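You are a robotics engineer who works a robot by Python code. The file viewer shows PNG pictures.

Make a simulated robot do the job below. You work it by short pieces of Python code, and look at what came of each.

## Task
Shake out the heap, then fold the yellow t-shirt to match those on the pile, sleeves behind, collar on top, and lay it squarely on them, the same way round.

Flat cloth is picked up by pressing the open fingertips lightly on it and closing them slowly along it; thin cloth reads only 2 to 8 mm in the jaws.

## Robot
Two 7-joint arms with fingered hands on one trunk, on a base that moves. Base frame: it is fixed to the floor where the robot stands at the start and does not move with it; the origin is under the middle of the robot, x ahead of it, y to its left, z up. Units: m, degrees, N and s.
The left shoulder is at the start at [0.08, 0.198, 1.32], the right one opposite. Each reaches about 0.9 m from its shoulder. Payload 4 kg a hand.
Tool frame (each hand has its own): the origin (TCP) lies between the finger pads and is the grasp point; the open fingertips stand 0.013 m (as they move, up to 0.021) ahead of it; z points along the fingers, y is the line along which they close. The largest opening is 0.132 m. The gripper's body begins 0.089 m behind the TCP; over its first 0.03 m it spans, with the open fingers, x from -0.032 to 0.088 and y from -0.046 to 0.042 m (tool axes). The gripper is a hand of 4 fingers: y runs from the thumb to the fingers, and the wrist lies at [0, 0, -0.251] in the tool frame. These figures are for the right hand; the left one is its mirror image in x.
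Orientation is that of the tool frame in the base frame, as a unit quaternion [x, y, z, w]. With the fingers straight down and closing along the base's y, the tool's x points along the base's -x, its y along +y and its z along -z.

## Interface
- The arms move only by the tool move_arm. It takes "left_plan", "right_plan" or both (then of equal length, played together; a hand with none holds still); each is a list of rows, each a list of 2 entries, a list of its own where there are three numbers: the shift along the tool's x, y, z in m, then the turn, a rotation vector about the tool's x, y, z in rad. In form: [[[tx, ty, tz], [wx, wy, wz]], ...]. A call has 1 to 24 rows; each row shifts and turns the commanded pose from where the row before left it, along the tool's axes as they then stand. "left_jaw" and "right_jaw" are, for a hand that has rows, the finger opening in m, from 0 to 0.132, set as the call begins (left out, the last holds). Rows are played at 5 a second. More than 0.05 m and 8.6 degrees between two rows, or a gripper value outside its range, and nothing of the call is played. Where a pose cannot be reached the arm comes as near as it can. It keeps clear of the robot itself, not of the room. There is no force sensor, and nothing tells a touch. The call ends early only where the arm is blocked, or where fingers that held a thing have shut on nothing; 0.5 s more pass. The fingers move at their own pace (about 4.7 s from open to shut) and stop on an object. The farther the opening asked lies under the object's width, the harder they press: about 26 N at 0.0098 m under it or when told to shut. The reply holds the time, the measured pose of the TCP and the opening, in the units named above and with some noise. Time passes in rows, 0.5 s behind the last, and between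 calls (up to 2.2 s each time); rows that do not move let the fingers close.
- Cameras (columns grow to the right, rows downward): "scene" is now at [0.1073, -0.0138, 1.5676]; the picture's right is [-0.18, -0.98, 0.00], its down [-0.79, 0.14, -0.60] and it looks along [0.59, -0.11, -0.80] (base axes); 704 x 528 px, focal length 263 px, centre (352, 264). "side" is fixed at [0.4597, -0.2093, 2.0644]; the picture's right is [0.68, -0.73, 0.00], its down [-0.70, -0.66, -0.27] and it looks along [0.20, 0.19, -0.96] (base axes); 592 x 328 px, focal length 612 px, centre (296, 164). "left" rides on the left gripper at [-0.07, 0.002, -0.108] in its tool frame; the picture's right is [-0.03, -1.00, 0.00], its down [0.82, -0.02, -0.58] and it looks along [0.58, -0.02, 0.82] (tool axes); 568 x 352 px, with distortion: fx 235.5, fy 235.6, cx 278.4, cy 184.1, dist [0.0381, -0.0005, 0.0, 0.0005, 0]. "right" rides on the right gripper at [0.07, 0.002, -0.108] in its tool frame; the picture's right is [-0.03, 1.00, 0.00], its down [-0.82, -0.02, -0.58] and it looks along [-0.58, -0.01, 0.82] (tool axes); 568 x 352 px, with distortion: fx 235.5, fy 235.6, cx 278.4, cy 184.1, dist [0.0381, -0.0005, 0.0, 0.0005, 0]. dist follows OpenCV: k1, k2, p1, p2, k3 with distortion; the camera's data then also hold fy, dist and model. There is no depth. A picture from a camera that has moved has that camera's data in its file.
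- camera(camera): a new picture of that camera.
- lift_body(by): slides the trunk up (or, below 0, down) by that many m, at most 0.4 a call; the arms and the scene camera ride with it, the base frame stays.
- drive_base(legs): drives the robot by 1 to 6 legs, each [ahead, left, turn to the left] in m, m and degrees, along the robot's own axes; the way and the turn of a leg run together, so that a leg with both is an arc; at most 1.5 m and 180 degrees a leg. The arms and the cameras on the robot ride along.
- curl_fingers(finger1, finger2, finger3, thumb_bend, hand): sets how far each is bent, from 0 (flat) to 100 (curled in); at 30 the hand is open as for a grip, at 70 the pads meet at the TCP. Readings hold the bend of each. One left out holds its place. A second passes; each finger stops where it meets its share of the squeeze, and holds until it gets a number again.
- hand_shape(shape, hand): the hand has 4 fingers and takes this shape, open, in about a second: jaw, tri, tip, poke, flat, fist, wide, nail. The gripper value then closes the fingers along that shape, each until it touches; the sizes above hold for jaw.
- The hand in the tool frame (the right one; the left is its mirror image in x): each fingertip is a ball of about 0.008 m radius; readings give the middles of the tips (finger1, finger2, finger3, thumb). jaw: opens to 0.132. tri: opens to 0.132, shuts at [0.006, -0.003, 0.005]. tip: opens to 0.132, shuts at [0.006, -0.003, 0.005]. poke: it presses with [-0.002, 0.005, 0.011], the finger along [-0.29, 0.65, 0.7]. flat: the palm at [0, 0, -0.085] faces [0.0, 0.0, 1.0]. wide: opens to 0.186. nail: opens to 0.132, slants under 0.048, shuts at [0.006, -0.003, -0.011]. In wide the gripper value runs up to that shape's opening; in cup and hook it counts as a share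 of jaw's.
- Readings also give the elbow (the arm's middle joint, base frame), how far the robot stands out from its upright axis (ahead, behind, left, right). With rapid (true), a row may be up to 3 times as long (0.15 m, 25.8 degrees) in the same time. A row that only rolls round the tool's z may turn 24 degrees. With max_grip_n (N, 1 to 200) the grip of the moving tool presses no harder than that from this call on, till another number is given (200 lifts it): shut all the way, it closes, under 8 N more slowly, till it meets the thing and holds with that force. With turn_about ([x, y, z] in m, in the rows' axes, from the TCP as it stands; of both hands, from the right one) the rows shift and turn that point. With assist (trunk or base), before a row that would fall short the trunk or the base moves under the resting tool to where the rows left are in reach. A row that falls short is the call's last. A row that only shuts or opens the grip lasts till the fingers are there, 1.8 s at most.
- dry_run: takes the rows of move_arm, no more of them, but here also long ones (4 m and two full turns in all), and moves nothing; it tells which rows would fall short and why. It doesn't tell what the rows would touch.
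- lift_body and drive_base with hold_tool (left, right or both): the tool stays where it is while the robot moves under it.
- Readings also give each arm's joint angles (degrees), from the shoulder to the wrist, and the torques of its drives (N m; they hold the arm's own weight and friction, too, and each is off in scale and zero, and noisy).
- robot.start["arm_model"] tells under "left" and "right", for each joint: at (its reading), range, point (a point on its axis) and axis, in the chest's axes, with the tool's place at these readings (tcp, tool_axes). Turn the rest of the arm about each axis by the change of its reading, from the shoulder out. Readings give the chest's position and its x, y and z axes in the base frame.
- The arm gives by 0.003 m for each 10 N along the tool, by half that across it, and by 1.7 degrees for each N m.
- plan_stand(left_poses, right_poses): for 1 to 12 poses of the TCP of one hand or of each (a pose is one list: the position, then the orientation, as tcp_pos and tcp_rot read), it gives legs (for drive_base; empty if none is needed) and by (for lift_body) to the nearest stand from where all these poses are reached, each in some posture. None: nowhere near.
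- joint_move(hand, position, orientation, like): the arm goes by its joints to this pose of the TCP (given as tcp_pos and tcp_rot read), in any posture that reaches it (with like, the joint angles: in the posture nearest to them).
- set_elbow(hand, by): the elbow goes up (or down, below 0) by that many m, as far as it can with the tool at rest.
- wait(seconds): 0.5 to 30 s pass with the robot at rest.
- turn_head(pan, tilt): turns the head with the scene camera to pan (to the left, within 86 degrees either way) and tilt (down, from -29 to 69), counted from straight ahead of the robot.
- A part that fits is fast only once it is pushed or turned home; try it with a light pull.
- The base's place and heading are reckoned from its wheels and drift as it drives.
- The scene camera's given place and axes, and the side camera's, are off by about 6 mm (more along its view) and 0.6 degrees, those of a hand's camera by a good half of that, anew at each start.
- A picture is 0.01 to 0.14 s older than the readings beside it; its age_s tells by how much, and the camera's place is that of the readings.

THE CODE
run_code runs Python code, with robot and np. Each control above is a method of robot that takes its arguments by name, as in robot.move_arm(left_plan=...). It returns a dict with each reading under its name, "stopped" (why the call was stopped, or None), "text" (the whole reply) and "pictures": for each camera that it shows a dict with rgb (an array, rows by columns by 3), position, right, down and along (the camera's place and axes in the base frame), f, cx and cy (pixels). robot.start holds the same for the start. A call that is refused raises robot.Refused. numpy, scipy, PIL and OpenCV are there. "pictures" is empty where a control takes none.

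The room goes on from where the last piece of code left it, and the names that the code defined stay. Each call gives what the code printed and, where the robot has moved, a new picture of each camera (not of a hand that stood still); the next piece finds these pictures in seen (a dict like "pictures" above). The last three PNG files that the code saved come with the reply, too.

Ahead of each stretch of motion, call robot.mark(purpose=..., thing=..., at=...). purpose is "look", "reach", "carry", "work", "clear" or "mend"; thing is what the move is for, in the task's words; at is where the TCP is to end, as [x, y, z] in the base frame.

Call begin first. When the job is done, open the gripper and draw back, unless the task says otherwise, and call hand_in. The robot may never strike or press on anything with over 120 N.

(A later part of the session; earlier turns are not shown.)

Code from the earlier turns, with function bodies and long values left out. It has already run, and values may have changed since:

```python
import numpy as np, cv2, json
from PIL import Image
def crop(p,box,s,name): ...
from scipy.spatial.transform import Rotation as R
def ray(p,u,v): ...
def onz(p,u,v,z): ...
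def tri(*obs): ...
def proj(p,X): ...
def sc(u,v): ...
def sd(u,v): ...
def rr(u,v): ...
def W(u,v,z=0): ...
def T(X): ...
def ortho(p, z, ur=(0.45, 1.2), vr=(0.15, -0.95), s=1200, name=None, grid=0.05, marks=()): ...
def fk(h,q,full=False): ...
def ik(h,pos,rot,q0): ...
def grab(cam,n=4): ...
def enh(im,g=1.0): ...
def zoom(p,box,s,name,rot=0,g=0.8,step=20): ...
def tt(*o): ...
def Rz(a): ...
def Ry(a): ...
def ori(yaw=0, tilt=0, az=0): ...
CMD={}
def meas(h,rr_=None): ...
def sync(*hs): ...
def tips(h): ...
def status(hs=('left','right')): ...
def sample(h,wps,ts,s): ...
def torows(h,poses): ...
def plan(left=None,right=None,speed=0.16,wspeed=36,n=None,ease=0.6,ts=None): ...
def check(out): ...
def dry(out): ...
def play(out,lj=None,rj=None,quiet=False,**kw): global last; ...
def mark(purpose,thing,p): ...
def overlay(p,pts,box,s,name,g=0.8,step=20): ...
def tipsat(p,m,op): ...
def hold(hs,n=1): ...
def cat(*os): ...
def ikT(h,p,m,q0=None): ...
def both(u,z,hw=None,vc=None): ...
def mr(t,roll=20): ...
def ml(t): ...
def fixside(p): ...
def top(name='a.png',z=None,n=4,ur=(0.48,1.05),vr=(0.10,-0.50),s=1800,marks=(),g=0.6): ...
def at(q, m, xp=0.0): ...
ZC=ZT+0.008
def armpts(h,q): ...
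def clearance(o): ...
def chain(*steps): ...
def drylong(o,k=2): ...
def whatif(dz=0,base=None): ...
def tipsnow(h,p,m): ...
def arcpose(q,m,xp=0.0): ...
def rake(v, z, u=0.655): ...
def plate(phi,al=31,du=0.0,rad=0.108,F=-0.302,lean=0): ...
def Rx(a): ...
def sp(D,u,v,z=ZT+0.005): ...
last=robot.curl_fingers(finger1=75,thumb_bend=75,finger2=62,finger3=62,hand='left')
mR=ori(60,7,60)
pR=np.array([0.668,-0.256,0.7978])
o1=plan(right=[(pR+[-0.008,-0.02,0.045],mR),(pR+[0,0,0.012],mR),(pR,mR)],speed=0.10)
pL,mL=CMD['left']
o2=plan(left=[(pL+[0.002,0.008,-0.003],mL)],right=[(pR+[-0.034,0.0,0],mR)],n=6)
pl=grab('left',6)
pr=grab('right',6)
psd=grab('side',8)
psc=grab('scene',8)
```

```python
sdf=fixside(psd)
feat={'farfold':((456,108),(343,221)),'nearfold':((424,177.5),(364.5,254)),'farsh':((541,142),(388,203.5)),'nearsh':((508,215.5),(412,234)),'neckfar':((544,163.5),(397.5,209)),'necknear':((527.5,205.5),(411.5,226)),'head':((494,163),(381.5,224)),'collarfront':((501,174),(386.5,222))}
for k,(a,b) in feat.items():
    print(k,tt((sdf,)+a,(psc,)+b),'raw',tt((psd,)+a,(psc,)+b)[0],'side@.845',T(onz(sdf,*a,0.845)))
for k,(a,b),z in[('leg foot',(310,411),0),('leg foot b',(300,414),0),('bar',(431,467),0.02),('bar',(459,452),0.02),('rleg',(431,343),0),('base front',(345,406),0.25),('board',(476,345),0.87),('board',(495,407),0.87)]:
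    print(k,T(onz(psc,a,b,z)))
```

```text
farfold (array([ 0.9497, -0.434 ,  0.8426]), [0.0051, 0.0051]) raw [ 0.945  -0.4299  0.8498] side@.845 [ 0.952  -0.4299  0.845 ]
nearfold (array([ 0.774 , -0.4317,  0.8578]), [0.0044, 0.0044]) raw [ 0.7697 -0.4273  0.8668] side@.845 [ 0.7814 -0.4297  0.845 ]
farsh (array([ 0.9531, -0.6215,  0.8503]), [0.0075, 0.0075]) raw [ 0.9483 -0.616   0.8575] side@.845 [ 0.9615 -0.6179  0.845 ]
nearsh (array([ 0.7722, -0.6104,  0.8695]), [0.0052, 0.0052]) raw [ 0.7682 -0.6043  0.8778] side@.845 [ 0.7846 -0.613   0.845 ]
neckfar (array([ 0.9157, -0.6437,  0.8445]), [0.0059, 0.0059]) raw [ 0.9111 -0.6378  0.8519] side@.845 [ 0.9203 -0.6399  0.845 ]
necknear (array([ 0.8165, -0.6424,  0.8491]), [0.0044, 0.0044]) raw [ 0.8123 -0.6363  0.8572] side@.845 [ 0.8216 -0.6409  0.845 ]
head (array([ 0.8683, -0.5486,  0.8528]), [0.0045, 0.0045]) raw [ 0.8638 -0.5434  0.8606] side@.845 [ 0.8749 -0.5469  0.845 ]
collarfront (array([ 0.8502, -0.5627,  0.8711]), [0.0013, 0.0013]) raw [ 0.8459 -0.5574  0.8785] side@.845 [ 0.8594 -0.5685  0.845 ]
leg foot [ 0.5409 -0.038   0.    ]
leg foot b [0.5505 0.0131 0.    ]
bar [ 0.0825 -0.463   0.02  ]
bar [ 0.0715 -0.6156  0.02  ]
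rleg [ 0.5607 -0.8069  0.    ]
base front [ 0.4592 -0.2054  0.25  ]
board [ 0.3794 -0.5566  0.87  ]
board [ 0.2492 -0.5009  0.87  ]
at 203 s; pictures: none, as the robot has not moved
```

```python
def two(c,psi,tau,s=0.16,spl=0):
    c=np.array(c,float);d=np.array([np.cos(np.radians(psi)),np.sin(np.radians(psi)),0])
    m=ori(psi,tau,psi-90)
    out={}
    for h,sg in(('left',1),('right',-1)):
        mm=m@Ry(-sg*spl)   # splay about the closing axis
        xin=0.018*sg        # inner pair
        q=c+sg*d*(s/2-0.018)
        out[h]=(at(q,mm,xin),mm)
    return out
t_=two((0.745,-0.218,0.79),90,0,spl=10);print(t_['left'][0],t_['left'][1][:,2],t_['left'][1][:,0],t_['right'][0],t_['right'][1][:,2])
def basegap(b):
    res=[]
    for P,r in(((0.088,-0.395),0.015),((0.545,-0.025),0.03)):
        x=Rz(-b[2])[:2,:2]@(np.array(P)-b[:2]);res.append(round(np.linalg.norm(np.maximum(np.abs(x)-0.108,0))-0.125-r,3))
    return res
def evalpath(keys,base,dz,q0=None,verbose=False):
    global last
    sv=last;last=whatif(dz,base);qs={h:np.array(sv[h+'_joint angles'],float) for h in('left','right')}
    if q0:qs.update(q0)
    res=[]
    try:
        for k in keys:
            e={}
            for h in k:
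                q,er,an=ikT(h,*k[h],qs[h]);qs[h]=q;e[h]=round(er,3) if an<1 else f'{er:.3f}/{an:.0f}'
            A,B=armpts('left',qs['left']),armpts('right',qs['right'])
            cl=round(float((np.linalg.norm(A[:,None,:3]-B[None,:,:3],axis=2)-A[:,None,3]-B[None,:,3]).min()),3)
            top_=max((a[2]+a[3] for a in np.r_[A,B] if a[0]+a[3]>0.75),default=0)
            res.append((tuple(e.values()),cl,round(float(top_),2)))
            if verbose:print(qs['left'].round(0),qs['right'].round(0))
    finally: last=sv
    return res
keys=[two((0.745,-0.218,0.79),90,0),two((0.68,-0.23,1.04),80,15),two((0.80,-0.45,1.08),25,25),two((0.867,-0.66,1.07),0,25),two((0.867,-0.66,1.03),0,30),two((0.867,-0.55,0.95),0,40),two((0.867,-0.44,0.865),0,50)]
for b in[(0.236,-0.141,-45),(0.27,-0.17,-48),(0.31,-0.21,-50),(0.34,-0.24,-50),(0.31,-0.21,-40)]:
    print(b,basegap(np.array(b)))
    for dz in(-0.06,0,0.06):print('  ',dz,evalpath(keys,b,dz))
```

```text
[ 0.745  -0.1391  0.798 ] [ 0.      0.1736 -0.9848] [-0.     -0.9848 -0.1736] [ 0.745  -0.2969  0.798 ] [-0.     -0.1736 -0.9848]
(0.236, -0.141, -45) [np.float64(0.036), np.float64(0.04)]
   -0.06 [((np.float64(0.0), np.float64(0.0)), 0.05, 1.11), (('0.016/7', np.float64(0.0)), 0.055, 0.0), ((np.float64(0.0), np.float64(0.0)), 0.036, 1.37), (('0.034/10', '0.010/4'), -0.005, 1.35), (('0.032/11', '0.007/2'), -0.024, 1.31), (('0.019/12', np.float64(0.0)), -0.059, 1.23), (('0.029/21', '0.012/4'), -0.084, 1.16)]
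   0 [((np.float64(0.0), np.float64(0.001)), 0.05, 1.12), ((np.float64(0.0), np.float64(0.0)), 0.05, 0.0), ((np.float64(0.0), np.float64(0.0)), 0.034, 1.37), (('0.035/11', '0.009/3'), -0.013, 1.36), (('0.036/12', '0.008/3'), -0.03, 1.32), (('0.024/15', '0.004/1'), -0.063, 1.24), (('0.034/25', '0.021/7'), -0.066, 1.17)]
   0.06 [((np.float64(0.0), '0.013/4'), 0.052, 1.11), ((np.float64(0.0), np.float64(0.0)), 0.05, 0.0), ((np.float64(0.0), np.float64(0.0)), 0.033, 1.37), (('0.039/12', '0.011/4'), -0.019, 1.36), (('0.041/14', '0.011/4'), -0.034, 1.32), (('0.030/19', '0.011/4'), -0.056, 1.25), (('0.039/30', '0.033/11'), -0.048, 1.18)]
(0.27, -0.17, -48) [np.float64(0.038), np.float64(0.038)]
   -0.06 [((np.float64(0.0), np.float64(0.0)), 0.05, 1.11), (('0.026/10', np.float64(0.0)), 0.052, 0.0), ((np.float64(0.0), np.float64(0.0)), 0.036, 1.37), (('0.008/2', np.float64(0.0)), -0.002, 1.36), (('0.009/3', np.float64(0.0)), -0.011, 1.31), (('0.010/7', np.float64(0.0)), -0.041, 1.23), (('0.023/18', '0.005/2'), -0.094, 1.15)]
   0 [((np.float64(0.0), np.float64(0.0)), 0.05, 1.11), (('0.008/3', np.float64(0.0)), 0.051, 0.0), ((np.float64(0.0), np.float64(0.0)), 0.035, 1.37), (('0.009/3', np.float64(0.0)), -0.006, 1.36), (('0.013/6', np.float64(0.0)), -0.021, 1.32), (('0.015/11', np.float64(0.0)), -0.059, 1.24), (('0.029/22', '0.014/5'), -0.077, 1.17)]
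   0.06 [((np.float64(0.0), '0.004/1'), 0.051, 1.13), ((np.float64(0.0), np.float64(0.0)), 0.05, 0.0), ((np.float64(0.0), np.float64(0.0)), 0.032, 1.37), (('0.014/5', np.float64(0.0)), -0.014, 1.36), (('0.019/8', np.float64(0.0)), -0.032, 1.32), (('0.021/15', np.float64(0.001)), -0.065, 1.25), (('0.035/27', '0.025/8'), -0.058, 1.18)]
(0.31, -0.21, -50) [np.float64(0.041), np.float64(0.036)]
   -0.06 [((np.float64(0.0), np.float64(0.0)), 0.05, 1.1), (('0.034/12', np.float64(0.0)), 0.046, 1.06), ((np.float64(0.002), np.float64(0.0)), 0.033, 1.37), ((np.float64(0.0), np.float64(0.0)), 0.009, 1.36), ((np.float64(0.0), np.float64(0.0)), 0.006, 1.31), (('0.004/3', np.float64(0.0)), -0.018, 1.21), (('0.018/15', np.float64(0.0)), -0.089, 1.14)]
   0 [((np.float64(0.0), np.float64(0.0)), 0.05, 1.11), (('0.011/5', np.float64(0.0)), 0.047, 0.0), ((np.float64(0.0), np.float64(0.0)), 0.032, 1.37), ((np.float64(0.0), np.float64(0.0)), 0.008, 1.36), ((np.float64(0.0), np.float64(0.0)), 0.004, 1.31), (('0.009/7', np.float64(0.0)), -0.042, 1.23), (('0.025/19', '0.005/2'), -0.088, 1.16)]
   0.06 [((np.float64(0.0), np.float64(0.0)), 0.05, 1.12), ((np.float64(0.0), np.float64(0.0)), 0.048, 0.0), ((np.float64(0.0), np.float64(0.0)), 0.031, 1.37), ((np.float64(0.0), np.float64(0.0)), 0.004, 1.36), (('0.003/2', np.float64(0.0)), -0.006, 1.31), (('0.014/11', np.float64(0.0)), -0.061, 1.24), (('0.031/24', '0.016/6'), -0.069, 1.18)]
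(0.34, -0.24, -50) [np.float64(0.045), np.float64(0.032)]
   -0.06 [((np.float64(0.0), np.float64(0.0)), 0.049, 1.1), (('0.056/11', '0.007/2'), 0.023, 1.1), (('0.010/4', np.float64(0.0)), 0.036, 1.35), ((np.float64(0.0), np.float64(0.0)), 0.013, 1.36), ((np.float64(0.0), np.float64(0.0)), 0.011, 1.31), (('0.001/1', np.float64(0.0)), -0.007, 1.21), (('0.016/12', np.float64(0.0)), -0.078, 1.13)]
   0 [((np.float64(0.0), np.float64(0.0)), 0.048, 1.11), (('0.025/5', np.float64(0.0)), 0.023, 1.07), ((np.float64(0.0), np.float64(0.0)), 0.03, 1.37), ((np.float64(0.0), np.float64(0.0)), 0.011, 1.36), ((np.float64(0.0), np.float64(0.0)), 0.007, 1.31), (('0.006/5', np.float64(0.0)), -0.031, 1.22), (('0.022/17', np.float64(0.0)), -0.094, 1.15)]
   0.06 [((np.float64(0.0), np.float64(0.0)), 0.048, 1.11), ((np.float64(0.0), np.float64(0.0)), 0.018, 0.0), ((np.float64(0.0), np.float64(0.0)), 0.03, 1.37), ((np.float64(0.0), np.float64(0.0)), 0.009, 1.36), ((np.float64(0.0), np.float64(0.0)), 0.004, 1.31), (('0.011/10', np.float64(0.0)), -0.054, 1.23), (('0.030/22', '0.009/3'), -0.078, 1.17)]
(0.31, -0.21, -40) [np.float64(0.036), np.float64(0.03)]
   -0.06 [((np.float64(0.0), np.float64(0.0)), 0.05, 1.1), (('0.027/12', '0.009/3'), 0.053, 0.0), ((np.float64(0.0), np.float64(0.0)), 0.036, 1.37), ((np.float64(0.0), np.float64(0.0)), 0.007, 1.36), ((np.float64(0.0), np.float64(0.0)), 0.007, 1.31), (('0.007/5', np.float64(0.0)), -0.027, 1.22), (('0.020/16', np.float64(0.0)), -0.094, 1.15)]
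   0 [((np.float64(0.0), np.float64(0.0)), 0.05, 1.11), (('0.010/4', np.float64(0.0)), 0.051, 0.0), ((np.float64(0.0), np.float64(0.0)), 0.036, 1.37), ((np.float64(0.0), np.float64(0.0)), 0.006, 1.36), (('0.004/2', np.float64(0.0)), -0.003, 1.31), (('0.011/9', np.float64(0.0)), -0.048, 1.23), (('0.026/21', np.float64(0.0)), -0.079, 1.16)]
   0.06 [((np.float64(0.0), np.float64(0.0)), 0.05, 1.11), ((np.float64(0.0), np.float64(0.0)), 0.05, 0.0), ((np.float64(0.0), np.float64(0.0)), 0.034, 1.37), ((np.float64(0.002), np.float64(0.0)), 0.002, 1.36), (('0.010/5', np.float64(0.0)), -0.017, 1.32), (('0.017/13', np.float64(0.0)), -0.063, 1.24), (('0.032/25', '0.006/2'), -0.064, 1.18)]
at 203 s; pictures: none, as the robot has not moved
```

```python
def pose1(h,c,psi,tau,spl,s=0.16,dy=0):
    # spl>0: wrist moved outward (away from the other hand)
    sg=1 if h=='left' else -1
    c=np.array(c,float);d=np.array([np.cos(np.radians(psi)),np.sin(np.radians(psi)),0])
    m=ori(psi+dy,tau,psi+dy-90)@Ry(sg*spl)
    return at(c+sg*d*(s/2-0.018),m,0.018*sg),m
def two(c,psi,tl=0,tr=None,sl=0,sr=0,s=0.16,dl=0,dr=0):
    return {'left':pose1('left',c,psi,tl,sl,s,dl),'right':pose1('right',c,psi,tl if tr is None else tr,sr,s,dr)}
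b=(0.31,-0.21,-50)
for dz in(-0.06,0):
  for tau in(0,15,25,35):
    for sl,sr in((0,0),(-10,20),(0,20),(0,35),(10,20)):
        ks=[keys[0],two((0.80,-0.45,1.08),25,15),two((0.867,-0.66,1.03),0,min(tau,25),None,sl,sr),two((0.867,-0.44,0.865),0,tau,None,sl,sr)]
        r=evalpath(ks,b,dz);print(dz,tau,sl,sr,str(r[2:]).replace('np.float64',''))
```

```text
-0.06 0 0 0 [(('0.011/4', (0.0)), 0.013, 1.34), (('0.035/13', (0.0)), 0.013, 1.32)]
-0.06 0 -10 20 [(((0.001), (0.0)), 0.049, 1.34), (('0.049/18', (0.0)), 0.067, 1.31)]
-0.06 0 0 20 [(('0.011/4', (0.0)), 0.064, 1.34), (('0.035/13', (0.0)), 0.082, 1.32)]
-0.06 0 0 35 [(('0.011/4', (0.0)), 0.063, 1.34), (('0.035/13', (0.0)), 0.099, 1.32)]
-0.06 0 10 20 [(('0.023/8', (0.0)), 0.057, 1.33), (('0.020/7', (0.0)), 0.088, 1.31)]
-0.06 15 0 0 [(((0.0), (0.0)), 0.009, 1.33), (((0.0), (0.0)), -0.027, 1.17)]
-0.06 15 -10 20 [(((0.0), (0.0)), 0.044, 1.33), (((0.0), (0.0)), -0.0, 1.17)]
-0.06 15 0 20 [(((0.0), (0.0)), 0.07, 1.33), (((0.0), (0.0)), 0.014, 1.17)]
-0.06 15 0 35 [(((0.0), (0.0)), 0.07, 1.33), (((0.0), (0.0)), 0.043, 1.17)]
-0.06 15 10 20 [(('0.005/2', (0.0)), 0.068, 1.33), (('0.029/12', (0.0)), 0.081, 1.31)]
-0.06 25 0 0 [(((0.0), (0.0)), 0.007, 1.32), (((0.0), (0.0)), -0.035, 1.15)]
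-0.06 25 -10 20 [(((0.0), (0.0)), 0.043, 1.32), (((0.0), (0.0)), -0.008, 1.15)]
-0.06 25 0 20 [(((0.0), (0.0)), 0.067, 1.32), (((0.0), (0.0)), 0.003, 1.15)]
-0.06 25 0 35 [(((0.0), (0.0)), 0.07, 1.32), (((0.0), (0.0)), 0.033, 1.15)]
-0.06 25 10 20 [(((0.0), (0.0)), 0.071, 1.31), (((0.0), (0.0)), 0.013, 1.15)]
-0.06 35 0 0 [(((0.0), (0.0)), 0.007, 1.32), (('0.002/1', (0.0)), -0.037, 1.14)]
-0.06 35 -10 20 [(((0.0), (0.0)), 0.043, 1.32), (('0.002/2', (0.0)), -0.011, 1.13)]
-0.06 35 0 20 [(((0.0), (0.0)), 0.067, 1.32), (('0.002/1', (0.0)), 0.0, 1.13)]
-0.06 35 0 35 [(((0.0), (0.0)), 0.07, 1.32), (('0.002/1', (0.0)), 0.02, 1.13)]
-0.06 35 10 20 [(((0.0), (0.0)), 0.071, 1.31), (((0.001), (0.0)), -0.001, 1.13)]
0 0 0 0 [(('0.011/4', (0.0)), 0.013, 1.36), (('0.029/10', (0.0)), 0.02, 1.36)]
0 0 -10 20 [(((0.0), (0.0)), 0.052, 1.35), (('0.043/15', (0.0)), 0.078, 1.35)]
0 0 0 20 [(('0.011/4', (0.0)), 0.064, 1.36), (('0.029/10', (0.0)), 0.094, 1.36)]
0 0 0 35 [(('0.011/4', (0.0)), 0.063, 1.36), (('0.029/10', (0.0)), 0.093, 1.36)]
0 0 10 20 [(('0.023/8', (0.0)), 0.057, 1.36), (('0.014/5', (0.0)), 0.082, 1.35)]
0 15 0 0 [(((0.0), (0.0)), 0.008, 1.33), (((0.0), (0.0)), -0.031, 1.17)]
0 15 -10 20 [(((0.0), (0.0)), 0.045, 1.33), (((0.0), (0.0)), -0.002, 1.17)]
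0 15 0 20 [(((0.0), (0.0)), 0.071, 1.33), (((0.0), (0.0)), 0.011, 1.17)]
0 15 0 35 [(((0.0), (0.0)), 0.07, 1.33), (((0.0), (0.0)), 0.046, 1.17)]
0 15 10 20 [(('0.005/2', (0.0)), 0.068, 1.35), (('0.021/12', (0.0)), 0.091, 1.34)]
0 25 0 0 [(((0.0), (0.0)), 0.003, 1.32), (((0.0), (0.0)), -0.041, 1.16)]
0 25 -10 20 [(((0.0), (0.0)), 0.043, 1.32), (((0.0), (0.0)), -0.013, 1.15)]
0 25 0 20 [(((0.0), (0.0)), 0.066, 1.32), (((0.0), (0.0)), -0.003, 1.15)]
0 25 0 35 [(((0.0), (0.0)), 0.07, 1.32), (((0.0), (0.0)), 0.032, 1.15)]
0 25 10 20 [(('0.003/1', (0.0)), 0.069, 1.31), (((0.0), (0.0)), 0.007, 1.15)]
0 35 0 0 [(((0.0), (0.0)), 0.003, 1.32), (('0.008/6', (0.0)), -0.06, 1.15)]
0 35 -10 20 [(((0.0), (0.0)), 0.043, 1.32), (('0.006/6', (0.0)), -0.033, 1.15)]
0 35 0 20 [(((0.0), (0.0)), 0.066, 1.32), (('0.008/6', (0.0)), -0.023, 1.15)]
0 35 0 35 [(((0.0), (0.0)), 0.07, 1.32), (('0.008/6', (0.0)), 0.009, 1.15)]
0 35 10 20 [(('0.003/1', (0.0)), 0.069, 1.31), (('0.009/5', (0.0)), -0.019, 1.14)]
at 203 s; pictures: none, as the robot has not moved
```

```python
def dense(keys,k=6):
    out=[]
    for a,b in zip(keys[:-1],keys[1:]):
        for s in np.arange(1,k+1)/k:
            d={}
            for h in a:
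                rv=R.from_matrix(a[h][1].T@b[h][1]).as_rotvec()
                d[h]=(a[h][0]*(1-s)+b[h][0]*s,a[h][1]@R.from_rotvec(rv*s).as_matrix())
            out.append(d)
    return out
def evald(keys,base,dz,k=5,verbose=False):
    r=evalpath([keys[0]]+dense(keys,k),base,dz,verbose=verbose)
    bad=[(i,x[0]) for i,x in enumerate(r) if any(isinstance(e,str) or e>0.002 for e in x[0])]
    return str(dict(bad=bad,cl=[min(x[1] for x in r[i:i+k+1]) for i in range(0,len(r)-1,k)],top=max(x[2] for x in r))).replace('np.float64','')
A=np.array
rw=(A([0.66,-0.40,0.90]),ori(85,10,60))
def LK(p,t=0,y=90,r=rw): return {'left':(A(p),ori(y,t,0)),'right':r}
fk_=[{'left':CMD['left'],'right':CMD['right']},LK((0.94,-0.22,0.815),3,5,CMD['right']),LK((0.955,-0.214,0.85),0,60),LK((0.96,-0.214,0.795),-4),LK((0.93,-0.214,0.87)),LK((0.85,-0.214,0.945)),LK((0.76,-0.214,0.965)),LK((0.66,-0.214,0.93)),LK((0.595,-0.214,0.86)),LK((0.575,-0.214,0.805)),LK((0.56,-0.214,0.85)),two((0.75,-0.215,0.86),90,0),two((0.75,-0.215,0.79),90,-6)]
for b in[(0.236,-0.141,-30),(0.236,-0.141,-35),(0.236,-0.141,-40),(0.25,-0.155,-35)]:
    for dz in(-0.03,0):print(b,dz,basegap(A(b)),evald(fk_,b,dz,3))
```

```text
(0.236, -0.141, -30) -0.03 [np.float64(0.046), np.float64(0.024)] {'bad': [], 'cl': [0.041, 0.066, 0.198, 0.191, 0.175, 0.125, 0.092, 0.09, 0.098, 0.095, 0.05, 0.05], 'top': 1.27}
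(0.236, -0.141, -30) 0 [np.float64(0.046), np.float64(0.024)] {'bad': [(9, ('0.007/2', (0.0)))], 'cl': [0.043, 0.072, 0.202, 0.194, 0.175, 0.125, 0.092, 0.09, 0.098, 0.096, 0.05, 0.05], 'top': 1.27}
(0.236, -0.141, -35) -0.03 [np.float64(0.045), np.float64(0.027)] {'bad': [], 'cl': [0.036, 0.06, 0.193, 0.187, 0.175, 0.125, 0.092, 0.09, 0.098, 0.095, 0.05, 0.05], 'top': 1.27}
(0.236, -0.141, -35) 0 [np.float64(0.045), np.float64(0.027)] {'bad': [], 'cl': [0.038, 0.064, 0.195, 0.189, 0.175, 0.125, 0.092, 0.09, 0.098, 0.096, 0.05, 0.05], 'top': 1.27}
(0.236, -0.141, -40) -0.03 [np.float64(0.042), np.float64(0.032)] {'bad': [(18, ((0.003), (0.0))), (19, ((0.003), (0.0)))], 'cl': [0.031, 0.052, 0.186, 0.181, 0.174, 0.124, 0.092, 0.09, 0.098, 0.095, 0.05, 0.05], 'top': 1.27}
(0.236, -0.141, -40) 0 [np.float64(0.042), np.float64(0.032)] {'bad': [(36, ((0.0), '0.007/2'))], 'cl': [0.033, 0.055, 0.189, 0.184, 0.174, 0.125, 0.092, 0.09, 0.098, 0.096, 0.05, 0.05], 'top': 1.27}
(0.25, -0.155, -35) -0.03 [np.float64(0.042), np.float64(0.023)] {'bad': [(18, ('0.004/1', (0.0))), (19, ('0.003/1', (0.0)))], 'cl': [0.032, 0.054, 0.187, 0.182, 0.175, 0.124, 0.092, 0.09, 0.098, 0.098, 0.05, 0.05], 'top': 1.27}
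(0.25, -0.155, -35) 0 [np.float64(0.042), np.float64(0.023)] {'bad': [], 'cl': [0.034, 0.057, 0.19, 0.185, 0.175, 0.125, 0.092, 0.09, 0.098, 0.099, 0.05, 0.05], 'top': 1.27}
at 203 s; pictures: none, as the robot has not moved
```

```python
mark('reach','hem of the yellow t-shirt',(0.96,-0.214,0.795))
last=robot.drive_base(legs=[[0,0,-17.2]],hold_tool='both')
print(last['stopped'],last['robot x, y, heading']);status();sync()
print(tips('left'));print(tips('right'))
p=top('a.png',n=4,ur=(0.50,1.04),vr=(-0.05,-0.40),s=2200)
```

```text
None [0.2667, -0.0626, -18.7]
t 205.7 stopped None chest [ 0.2389 -0.1374  1.3075]
left [ 0.9291 -0.2425  0.8082] err [-0.0009 -0.0015 -0.0008] ang 0.7 jaw 0.0009 q [9.5, 18.7, 29.2, 47.4, 143.0, 101.9, -93.6]
right [ 0.6348 -0.2567  0.8002] err [ 0.0008 -0.0007  0.0024] ang 0.6 jaw 0.0296 q [-43.4, -7.7, 54.1, 50.1, 149.0, 111.6, 2.5]
[[ 0.9474 -0.2314  0.8084]
 [ 0.9114 -0.2222  0.7997]
 [ 0.9136 -0.2643  0.7991]
 [ 0.9487 -0.2478  0.8083]]
[[ 0.6071 -0.2612  0.7929]
 [ 0.6251 -0.2293  0.7971]
 [ 0.663  -0.2518  0.798 ]
 [ 0.6448 -0.2822  0.7936]]
at 206 s; pictures: scene, side, a.png
```

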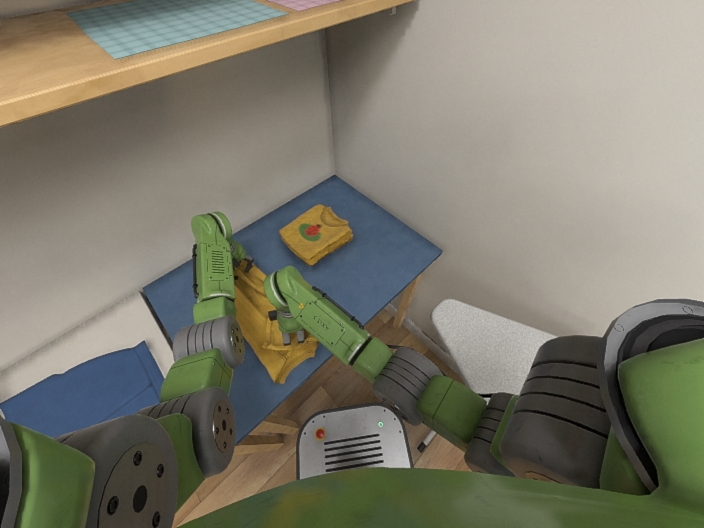

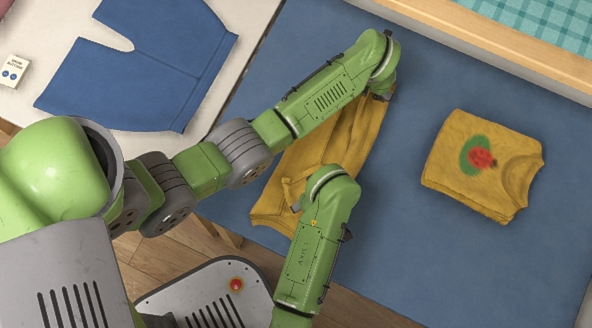

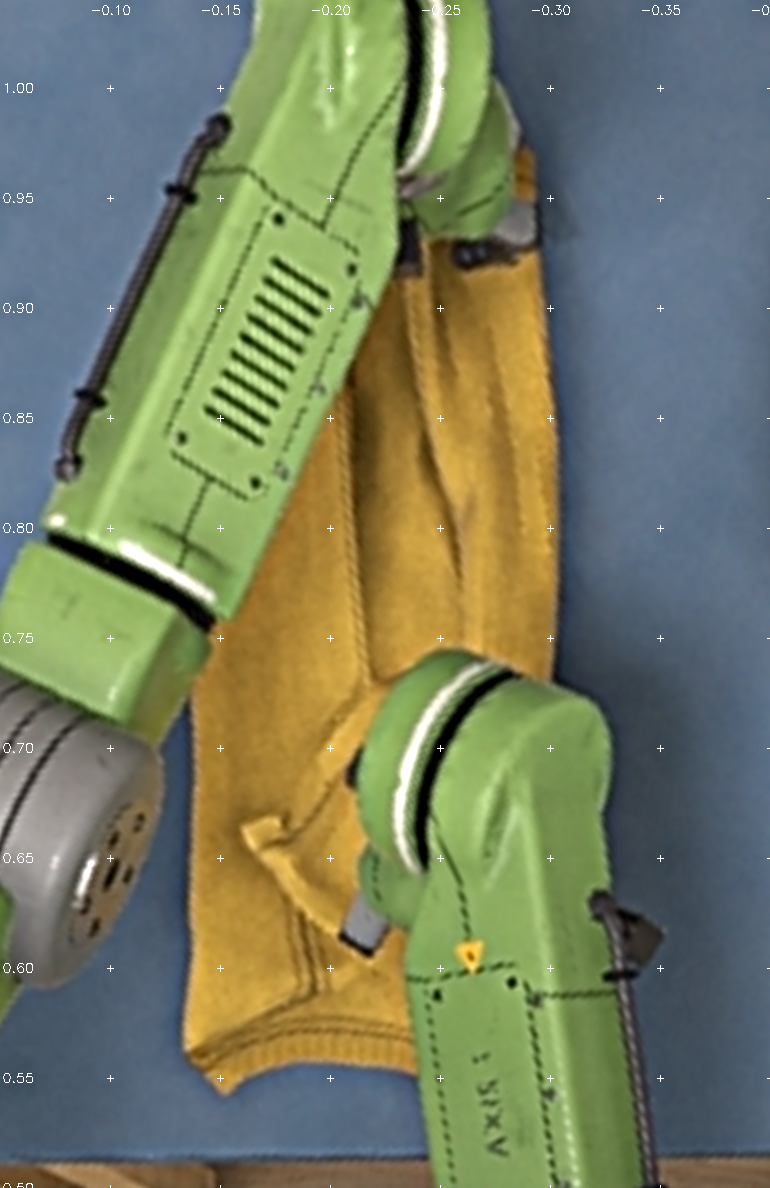

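```python
m1=ori(3,6,75)
p1=at((0.953,-0.234,0.7985),m1,-0.018)
o1=plan(left=[(p1,m1)],n=3)
check(o1);print(tipsnow('left',p1,m1))
mark('mend','right side flap of the yellow t-shirt, lay its corner flat',p1)
play(o1,quiet=True)
play(hold(['left'],2),lj=0.026,quiet=True)
print(tips('left'),last['left_shape'],last['left_gripper_width'])
m2=ori(8,12,85)
pR,mR=CMD['right']
mH=ori(90,-3,0)
o2=plan(left=[(p1+[0,0.016,0.003],m2),(p1+[0.002,0.032,0.012],m2),(A([0.945,-0.205,0.85]),ori(35,4,60)),(A([0.955,-0.214,0.865]),mH)],
        right=[(pR+[0,0,0.012],mR),(pR+[0,-0.01,0.04],mR),(A([0.65,-0.33,0.885]),ori(72,9,60)),rw],speed=0.10,wspeed=40)
check(o2);clearance(o2)
mark('reach','hem of the yellow t-shirt',(0.96,-0.214,0.795))
if drylong(o2): play(o2)
p=top('a.png',n=4,ur=(0.50,1.04),vr=(-0.05,-0.40),s=2200)
pl=grab('left',6);Image.fromarray(pl['rgb']).resize((1420,880),Image.LANCZOS).save('b.png')
```

```text
left 3 rows; end q [ 10.  38.  18.  30. 141. 105. -95.] maxstep 8 bad []
[[ 0.9528 -0.2239  0.8009]
 [ 0.9156 -0.2149  0.7997]
 [ 0.9183 -0.2567  0.7946]
 [ 0.9542 -0.2401  0.799 ]]
[[ 0.952  -0.2272  0.803 ]
 [ 0.9163 -0.2295  0.8022]
 [ 0.9182 -0.2457  0.7997]
 [ 0.9547 -0.248   0.8002]] jaw 0.0206
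left 17 rows; end q [ 16.  43.  16.  36. 140. 121. -22.] maxstep 7 bad []
right 17 rows; end q [-23.  -5.  70.  40. 144. 127. -50.] maxstep 6 bad []
clearance [0.05, 0.046, 0.047, 0.054, 0.067, 0.085, 0.104, 0.123, 0.136, 0.148, 0.16, 0.17, 0.18, 0.188, 0.194, 0.199, 0.202]
every row is in reach
t 213.2 stopped None chest [ 0.2403 -0.1378  1.3075]
left [ 0.9552 -0.2156  0.8657] err [ 0.0002 -0.0016  0.0007] ang 0.3 jaw 0.0261 q [15.8, 42.6, 16.3, 36.2, 139.5, 121.1, -22.2]
right [ 0.6601 -0.4004  0.9004] err [ 0.0001 -0.0004  0.0004] ang 0.3 jaw 0.0273 q [-23.5, -5.0, 69.5, 41.4, 143.8, 128.1, -50.0]
at 213 s; pictures: scene, right, left, side, a.png, b.png
```

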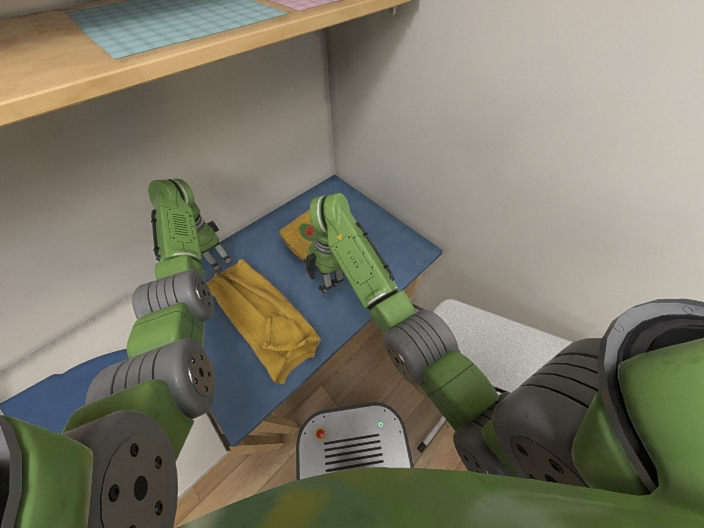

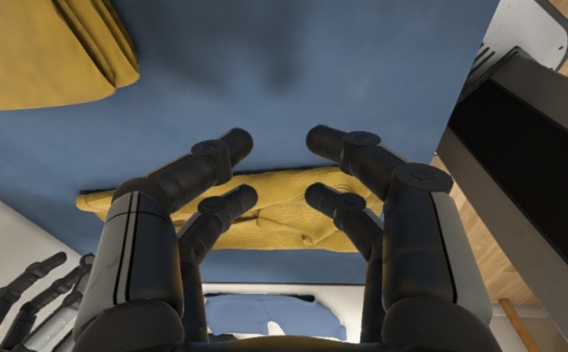

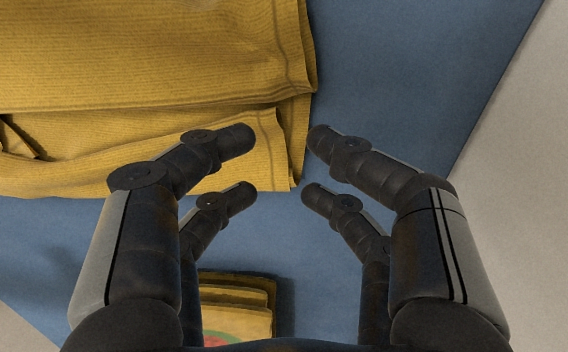

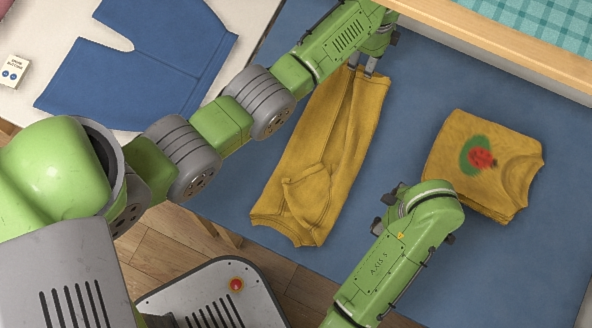

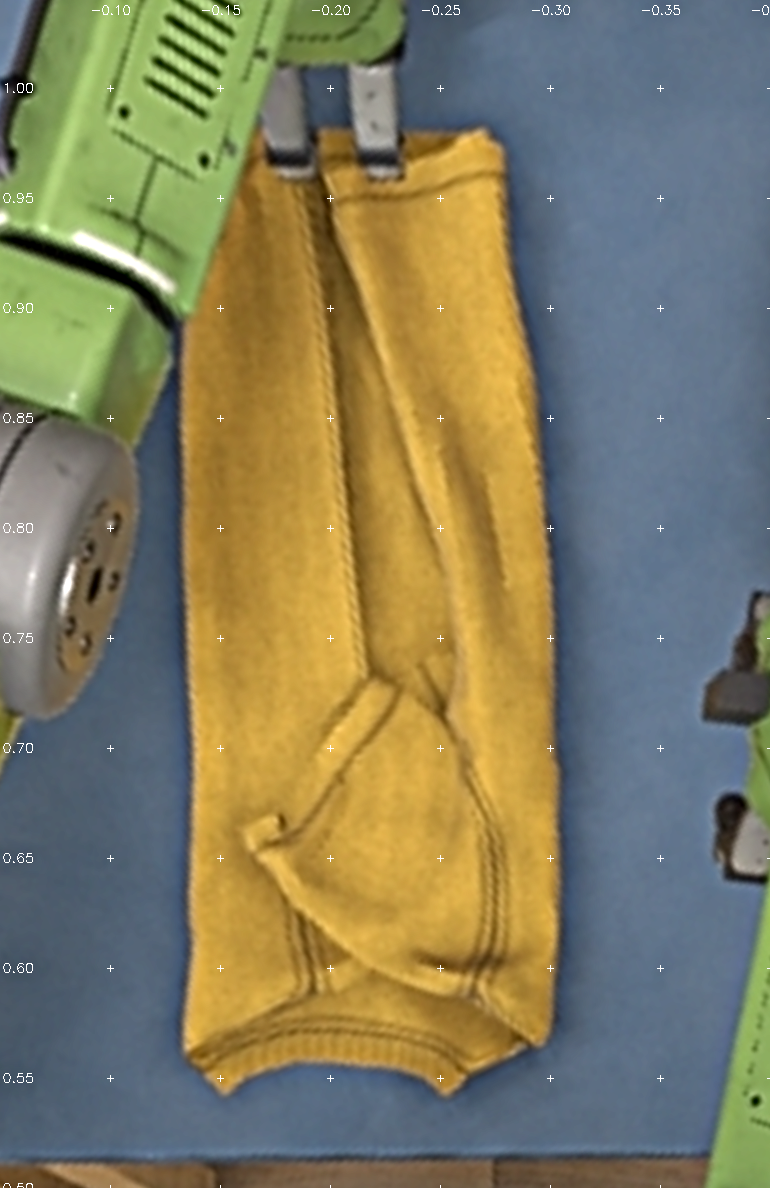

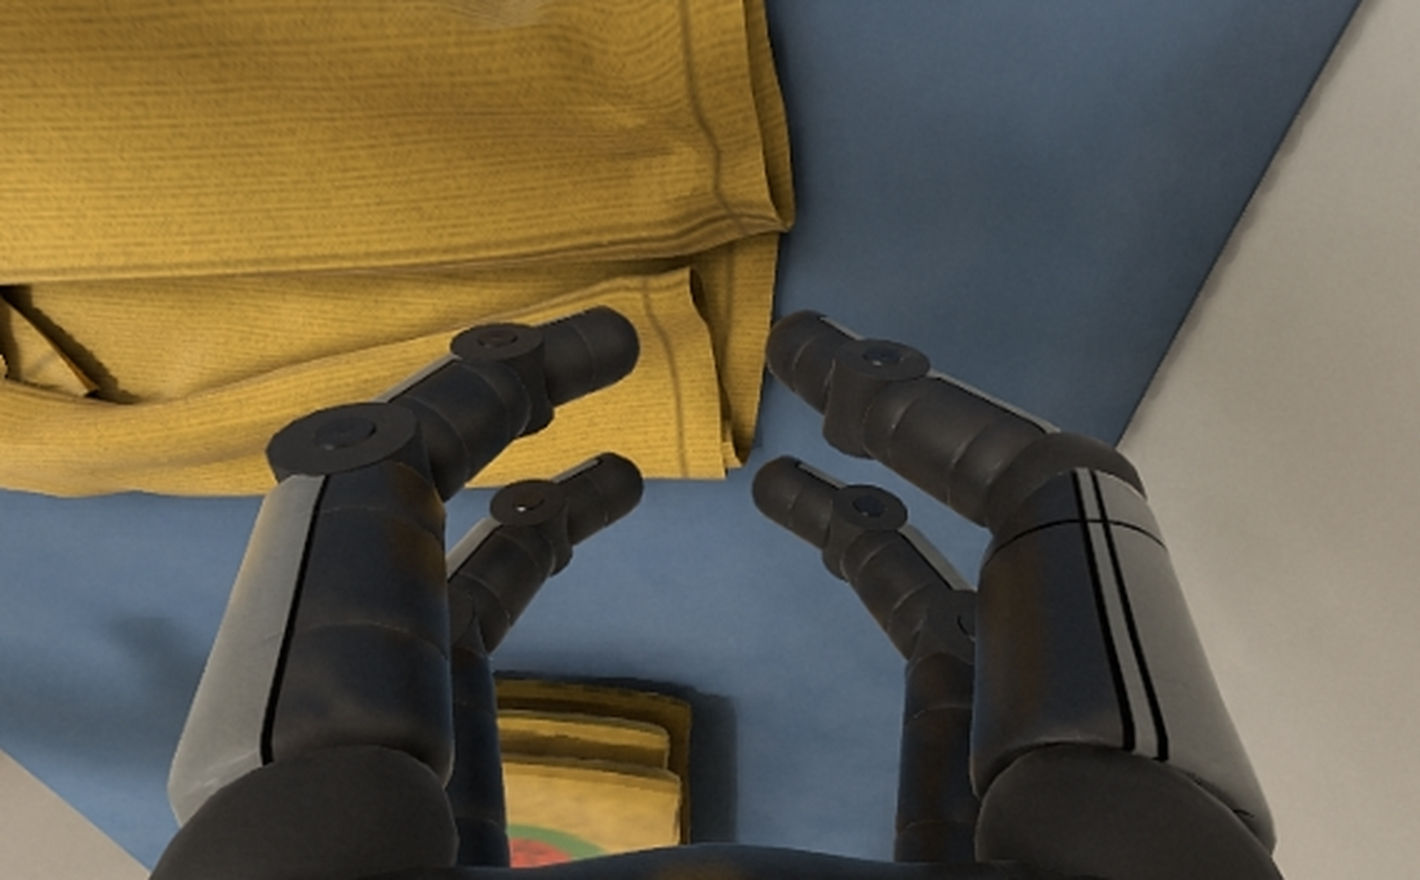

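```python
for nm,(a,b),z in[('hem top',(765,0),0.784),('hem',(790,150),0.785),('Lflap corner',(792,230),0.79),('body hem',(780,240),0.783),('body hem',(770,310),0.783),('hem R',(745,465),0.783),('Rflap corner',(692,268),0.789),('Rflap R',(724,477),0.787),('Lflap seam',(600,262),0.787),('Rflap seam',(600,288),0.788),('R edge',(470,487),0.784),('R edge',(50,495),0.784)]:
    print(nm,T(onz(pl,a/2.5,b/2.5,z)))
psc=grab('scene',8);zoom(psc,(195,240,335,395),7,'a.png')
for nm,(a,b) in[('hemL',(211,281)),('hemR',(243,260)),('shL',(275,380)),('neckL',(281,384)),('neckR',(315,357)),('shR',(320,340))]:print(nm,T(onz(psc,a,b,0.785)))
```

```text
hem top [ 0.9672 -0.1373  0.784 ]
hem [ 0.9774 -0.1695  0.785 ]
Lflap corner [ 0.98   -0.1896  0.79  ]
body hem [ 0.9774 -0.1943  0.783 ]
body hem [ 0.9765 -0.2167  0.783 ]
hem R [ 0.9729 -0.2804  0.783 ]
Rflap corner [ 0.9506 -0.2021  0.789 ]
Rflap R [ 0.9648 -0.2838  0.787 ]
Lflap seam [ 0.9214 -0.2021  0.787 ]
Rflap seam [ 0.921 -0.21   0.788]
R edge [ 0.8597 -0.2981  0.784 ]
R edge [ 0.6784 -0.3141  0.784 ]
hemL [ 0.9657 -0.1635  0.785 ]
hemR [ 0.9685 -0.286   0.785 ]
shL [ 0.5593 -0.1463  0.785 ]
neckL [ 0.54   -0.1524  0.785 ]
neckR [ 0.5329 -0.2633  0.785 ]
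shR [ 0.561  -0.3044  0.785 ]
at 213 s; pictures: a.png
```

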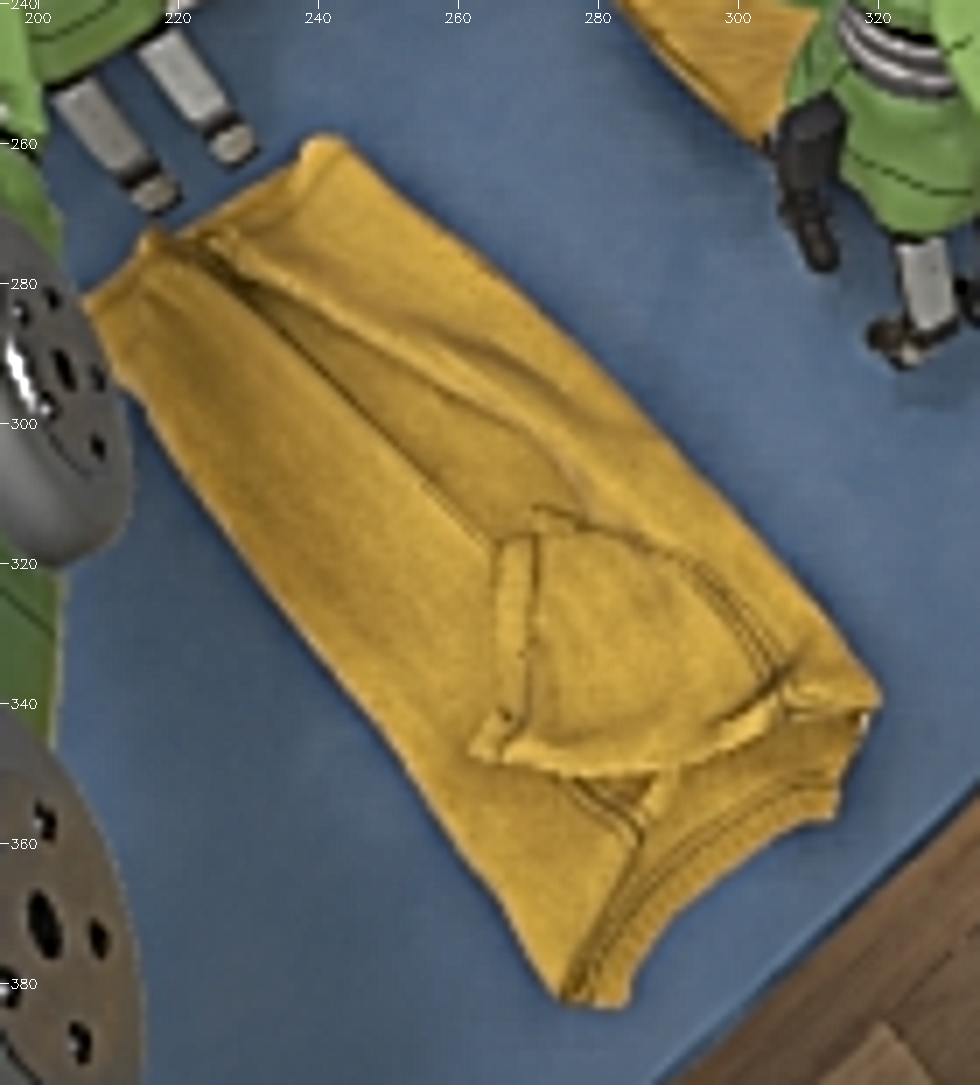

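```python
mH=ori(90,-4,0)
pH=at((0.9605,-0.204,0.789),mH)
o=plan(left=[(pH+[0,0,0.02],mH),(pH,mH)],speed=0.07);check(o)
mark('reach','hem of the yellow t-shirt',pH)
play(o,lj=0.043)
print(tips('left'))
pl0=grab('left',3)
play(hold(['left'],1),lj=0)
print(tips('left'),last['left_bend'])
pl=grab('left',5)
Image.fromarray(np.vstack([pl0['rgb'],pl['rgb']])).resize((1136,1408),Image.LANCZOS).save('b.png')
p=top('a.png',n=4,ur=(0.50,1.04),vr=(-0.05,-0.40),s=1800)
```

```text
left 6 rows; end q [ 17.  58.  -4.  23. 152.  97. -12.] maxstep 5 bad []
t 214.9 stopped None chest [ 0.2389 -0.1378  1.3076]
left [ 0.9624 -0.2061  0.7969] err [ 0.0015 -0.0021  0.0029] ang 0.4 jaw 0.0432 q [17.1, 58.3, -4.1, 23.4, 152.0, 97.1, -11.9]
[[ 0.9323 -0.1881  0.7936]
 [ 0.933  -0.2239  0.7929]
 [ 0.991  -0.2245  0.7902]
 [ 0.9911 -0.1869  0.7902]]
t 217.8 stopped None chest [ 0.239  -0.1377  1.3075]
left [ 0.9628 -0.2063  0.798 ] err [ 0.002  -0.0023  0.004 ] ang 0.5 jaw 0.0 q [17.2, 58.4, -4.0, 23.3, 152.0, 97.2, -12.0]
[[ 0.949  -0.1891  0.7943]
 [ 0.9518 -0.2244  0.7925]
 [ 0.9674 -0.2245  0.7915]
 [ 0.9648 -0.1874  0.7922]] [66.0, 68.0, 71.0, 70.0]
at 219 s; pictures: scene, left, side, b.png, a.png
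```

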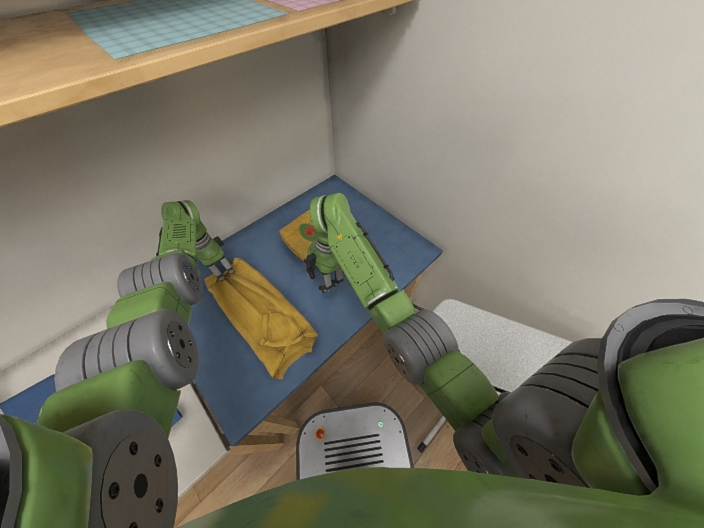

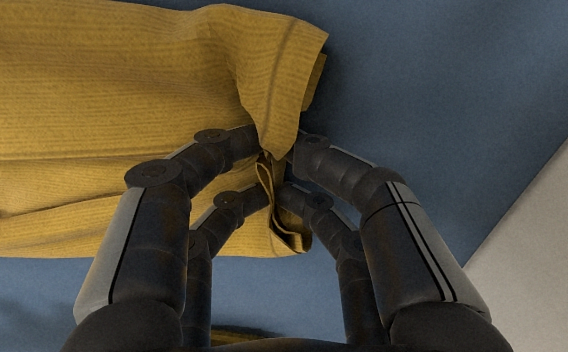

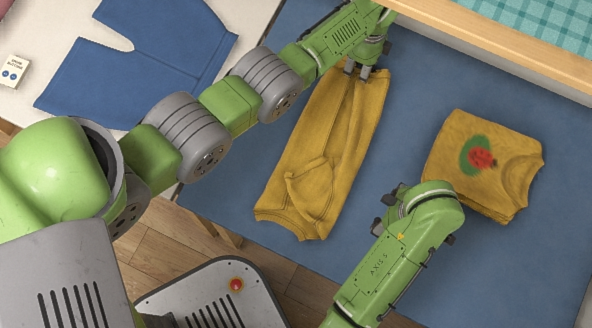

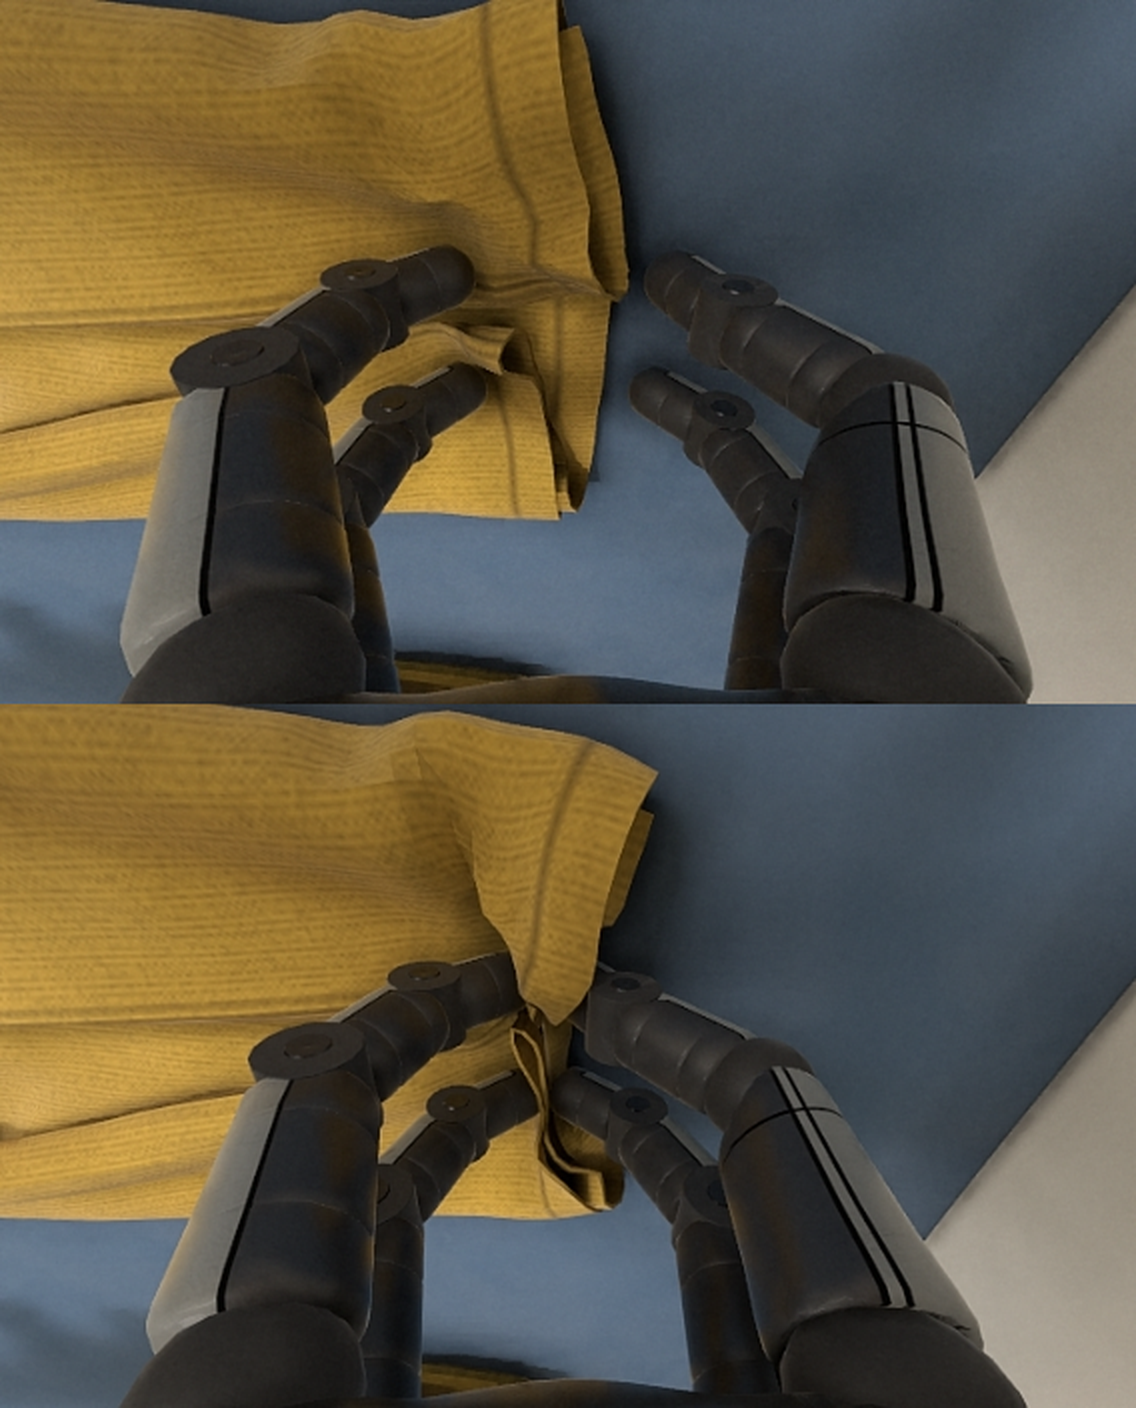

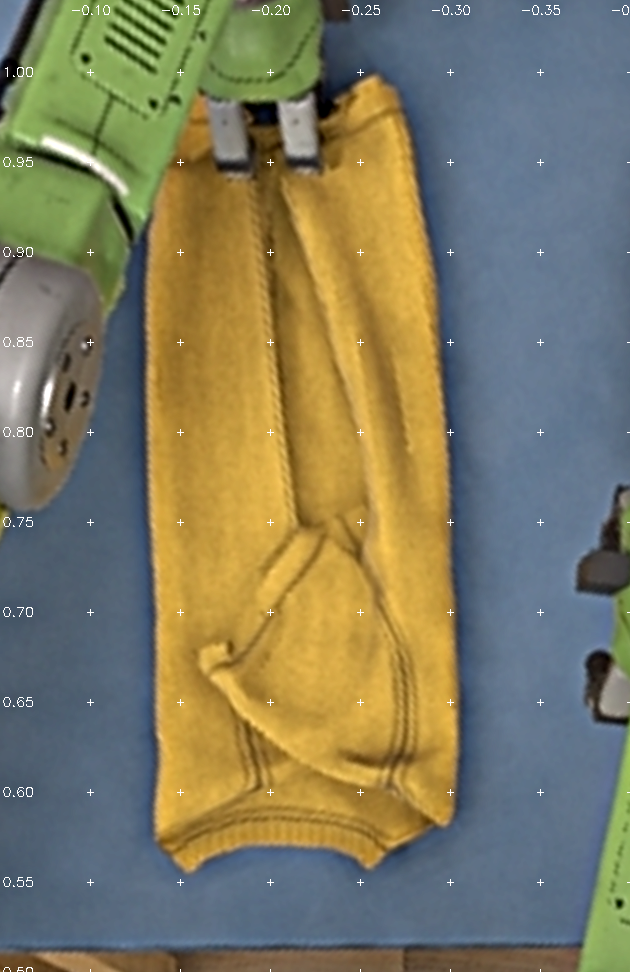

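```python
def arc(th,te=28):
    s=th/180;a=np.radians(th)
    u=0.788+0.171*np.cos(a);z=0.792+0.150*np.sin(a)+0.012*s
    v=-0.206-0.012*s
    t=-4+(te+4)*np.clip((th-30)/130,0,1)
    m=ori(90+2*s,t,0)
    return at((u,v,z),m),m
for te in(20,28,36):
    o=plan(left=[arc(t,te) for t in range(15,181,15)],speed=0.14,ease=0.4);check(o)
clearance(o)
```

```text
left 19 rows; end q [-25. -36.  30. 110. 124. 116.  21.] maxstep 10 bad []
left 19 rows; end q [-33. -37.  27. 112. 118. 111.  31.] maxstep 10 bad []
left 19 rows; end q [-41. -37.  24. 112. 111. 108.  41.] maxstep 11 bad []
clearance [0.208, 0.205, 0.203, 0.2, 0.194, 0.186, 0.176, 0.161, 0.139, 0.12, 0.105, 0.094, 0.089, 0.088, 0.082, 0.082, 0.083, 0.09, 0.097]
at 219 s; pictures: none, as the robot has not moved
```

```python
o=plan(left=[arc(t,30) for t in range(15,136,15)],speed=0.13,ease=0.4);check(o)
mark('work','yellow t-shirt, fold the hem up to the shoulders',arc(180,30)[0])
if drylong(o): play(o)
p=top('a.png',n=4,ur=(0.48,0.95),vr=(-0.05,-0.40),s=2000)
pl=grab('left',4);pr=grab('right',4)
Image.fromarray(np.vstack([pl['rgb'],pr['rgb']])).resize((1136,1408),Image.LANCZOS).save('b.png')
```

```text
left 16 rows; end q [-17. -37.  47. 112. 111. 134.  -4.] maxstep 9 bad []
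every row is in reach
t 222.3 stopped None chest [ 0.238  -0.1372  1.3075]
left [ 0.6642 -0.2164  0.9129] err [-0.0009 -0.0014  0.0012] ang 0.3 jaw 0.0 q [-17.7, -35.2, 45.4, 112.3, 109.4, 136.3, -5.1]
at 223 s; pictures: scene, left, side, a.png, b.png
```

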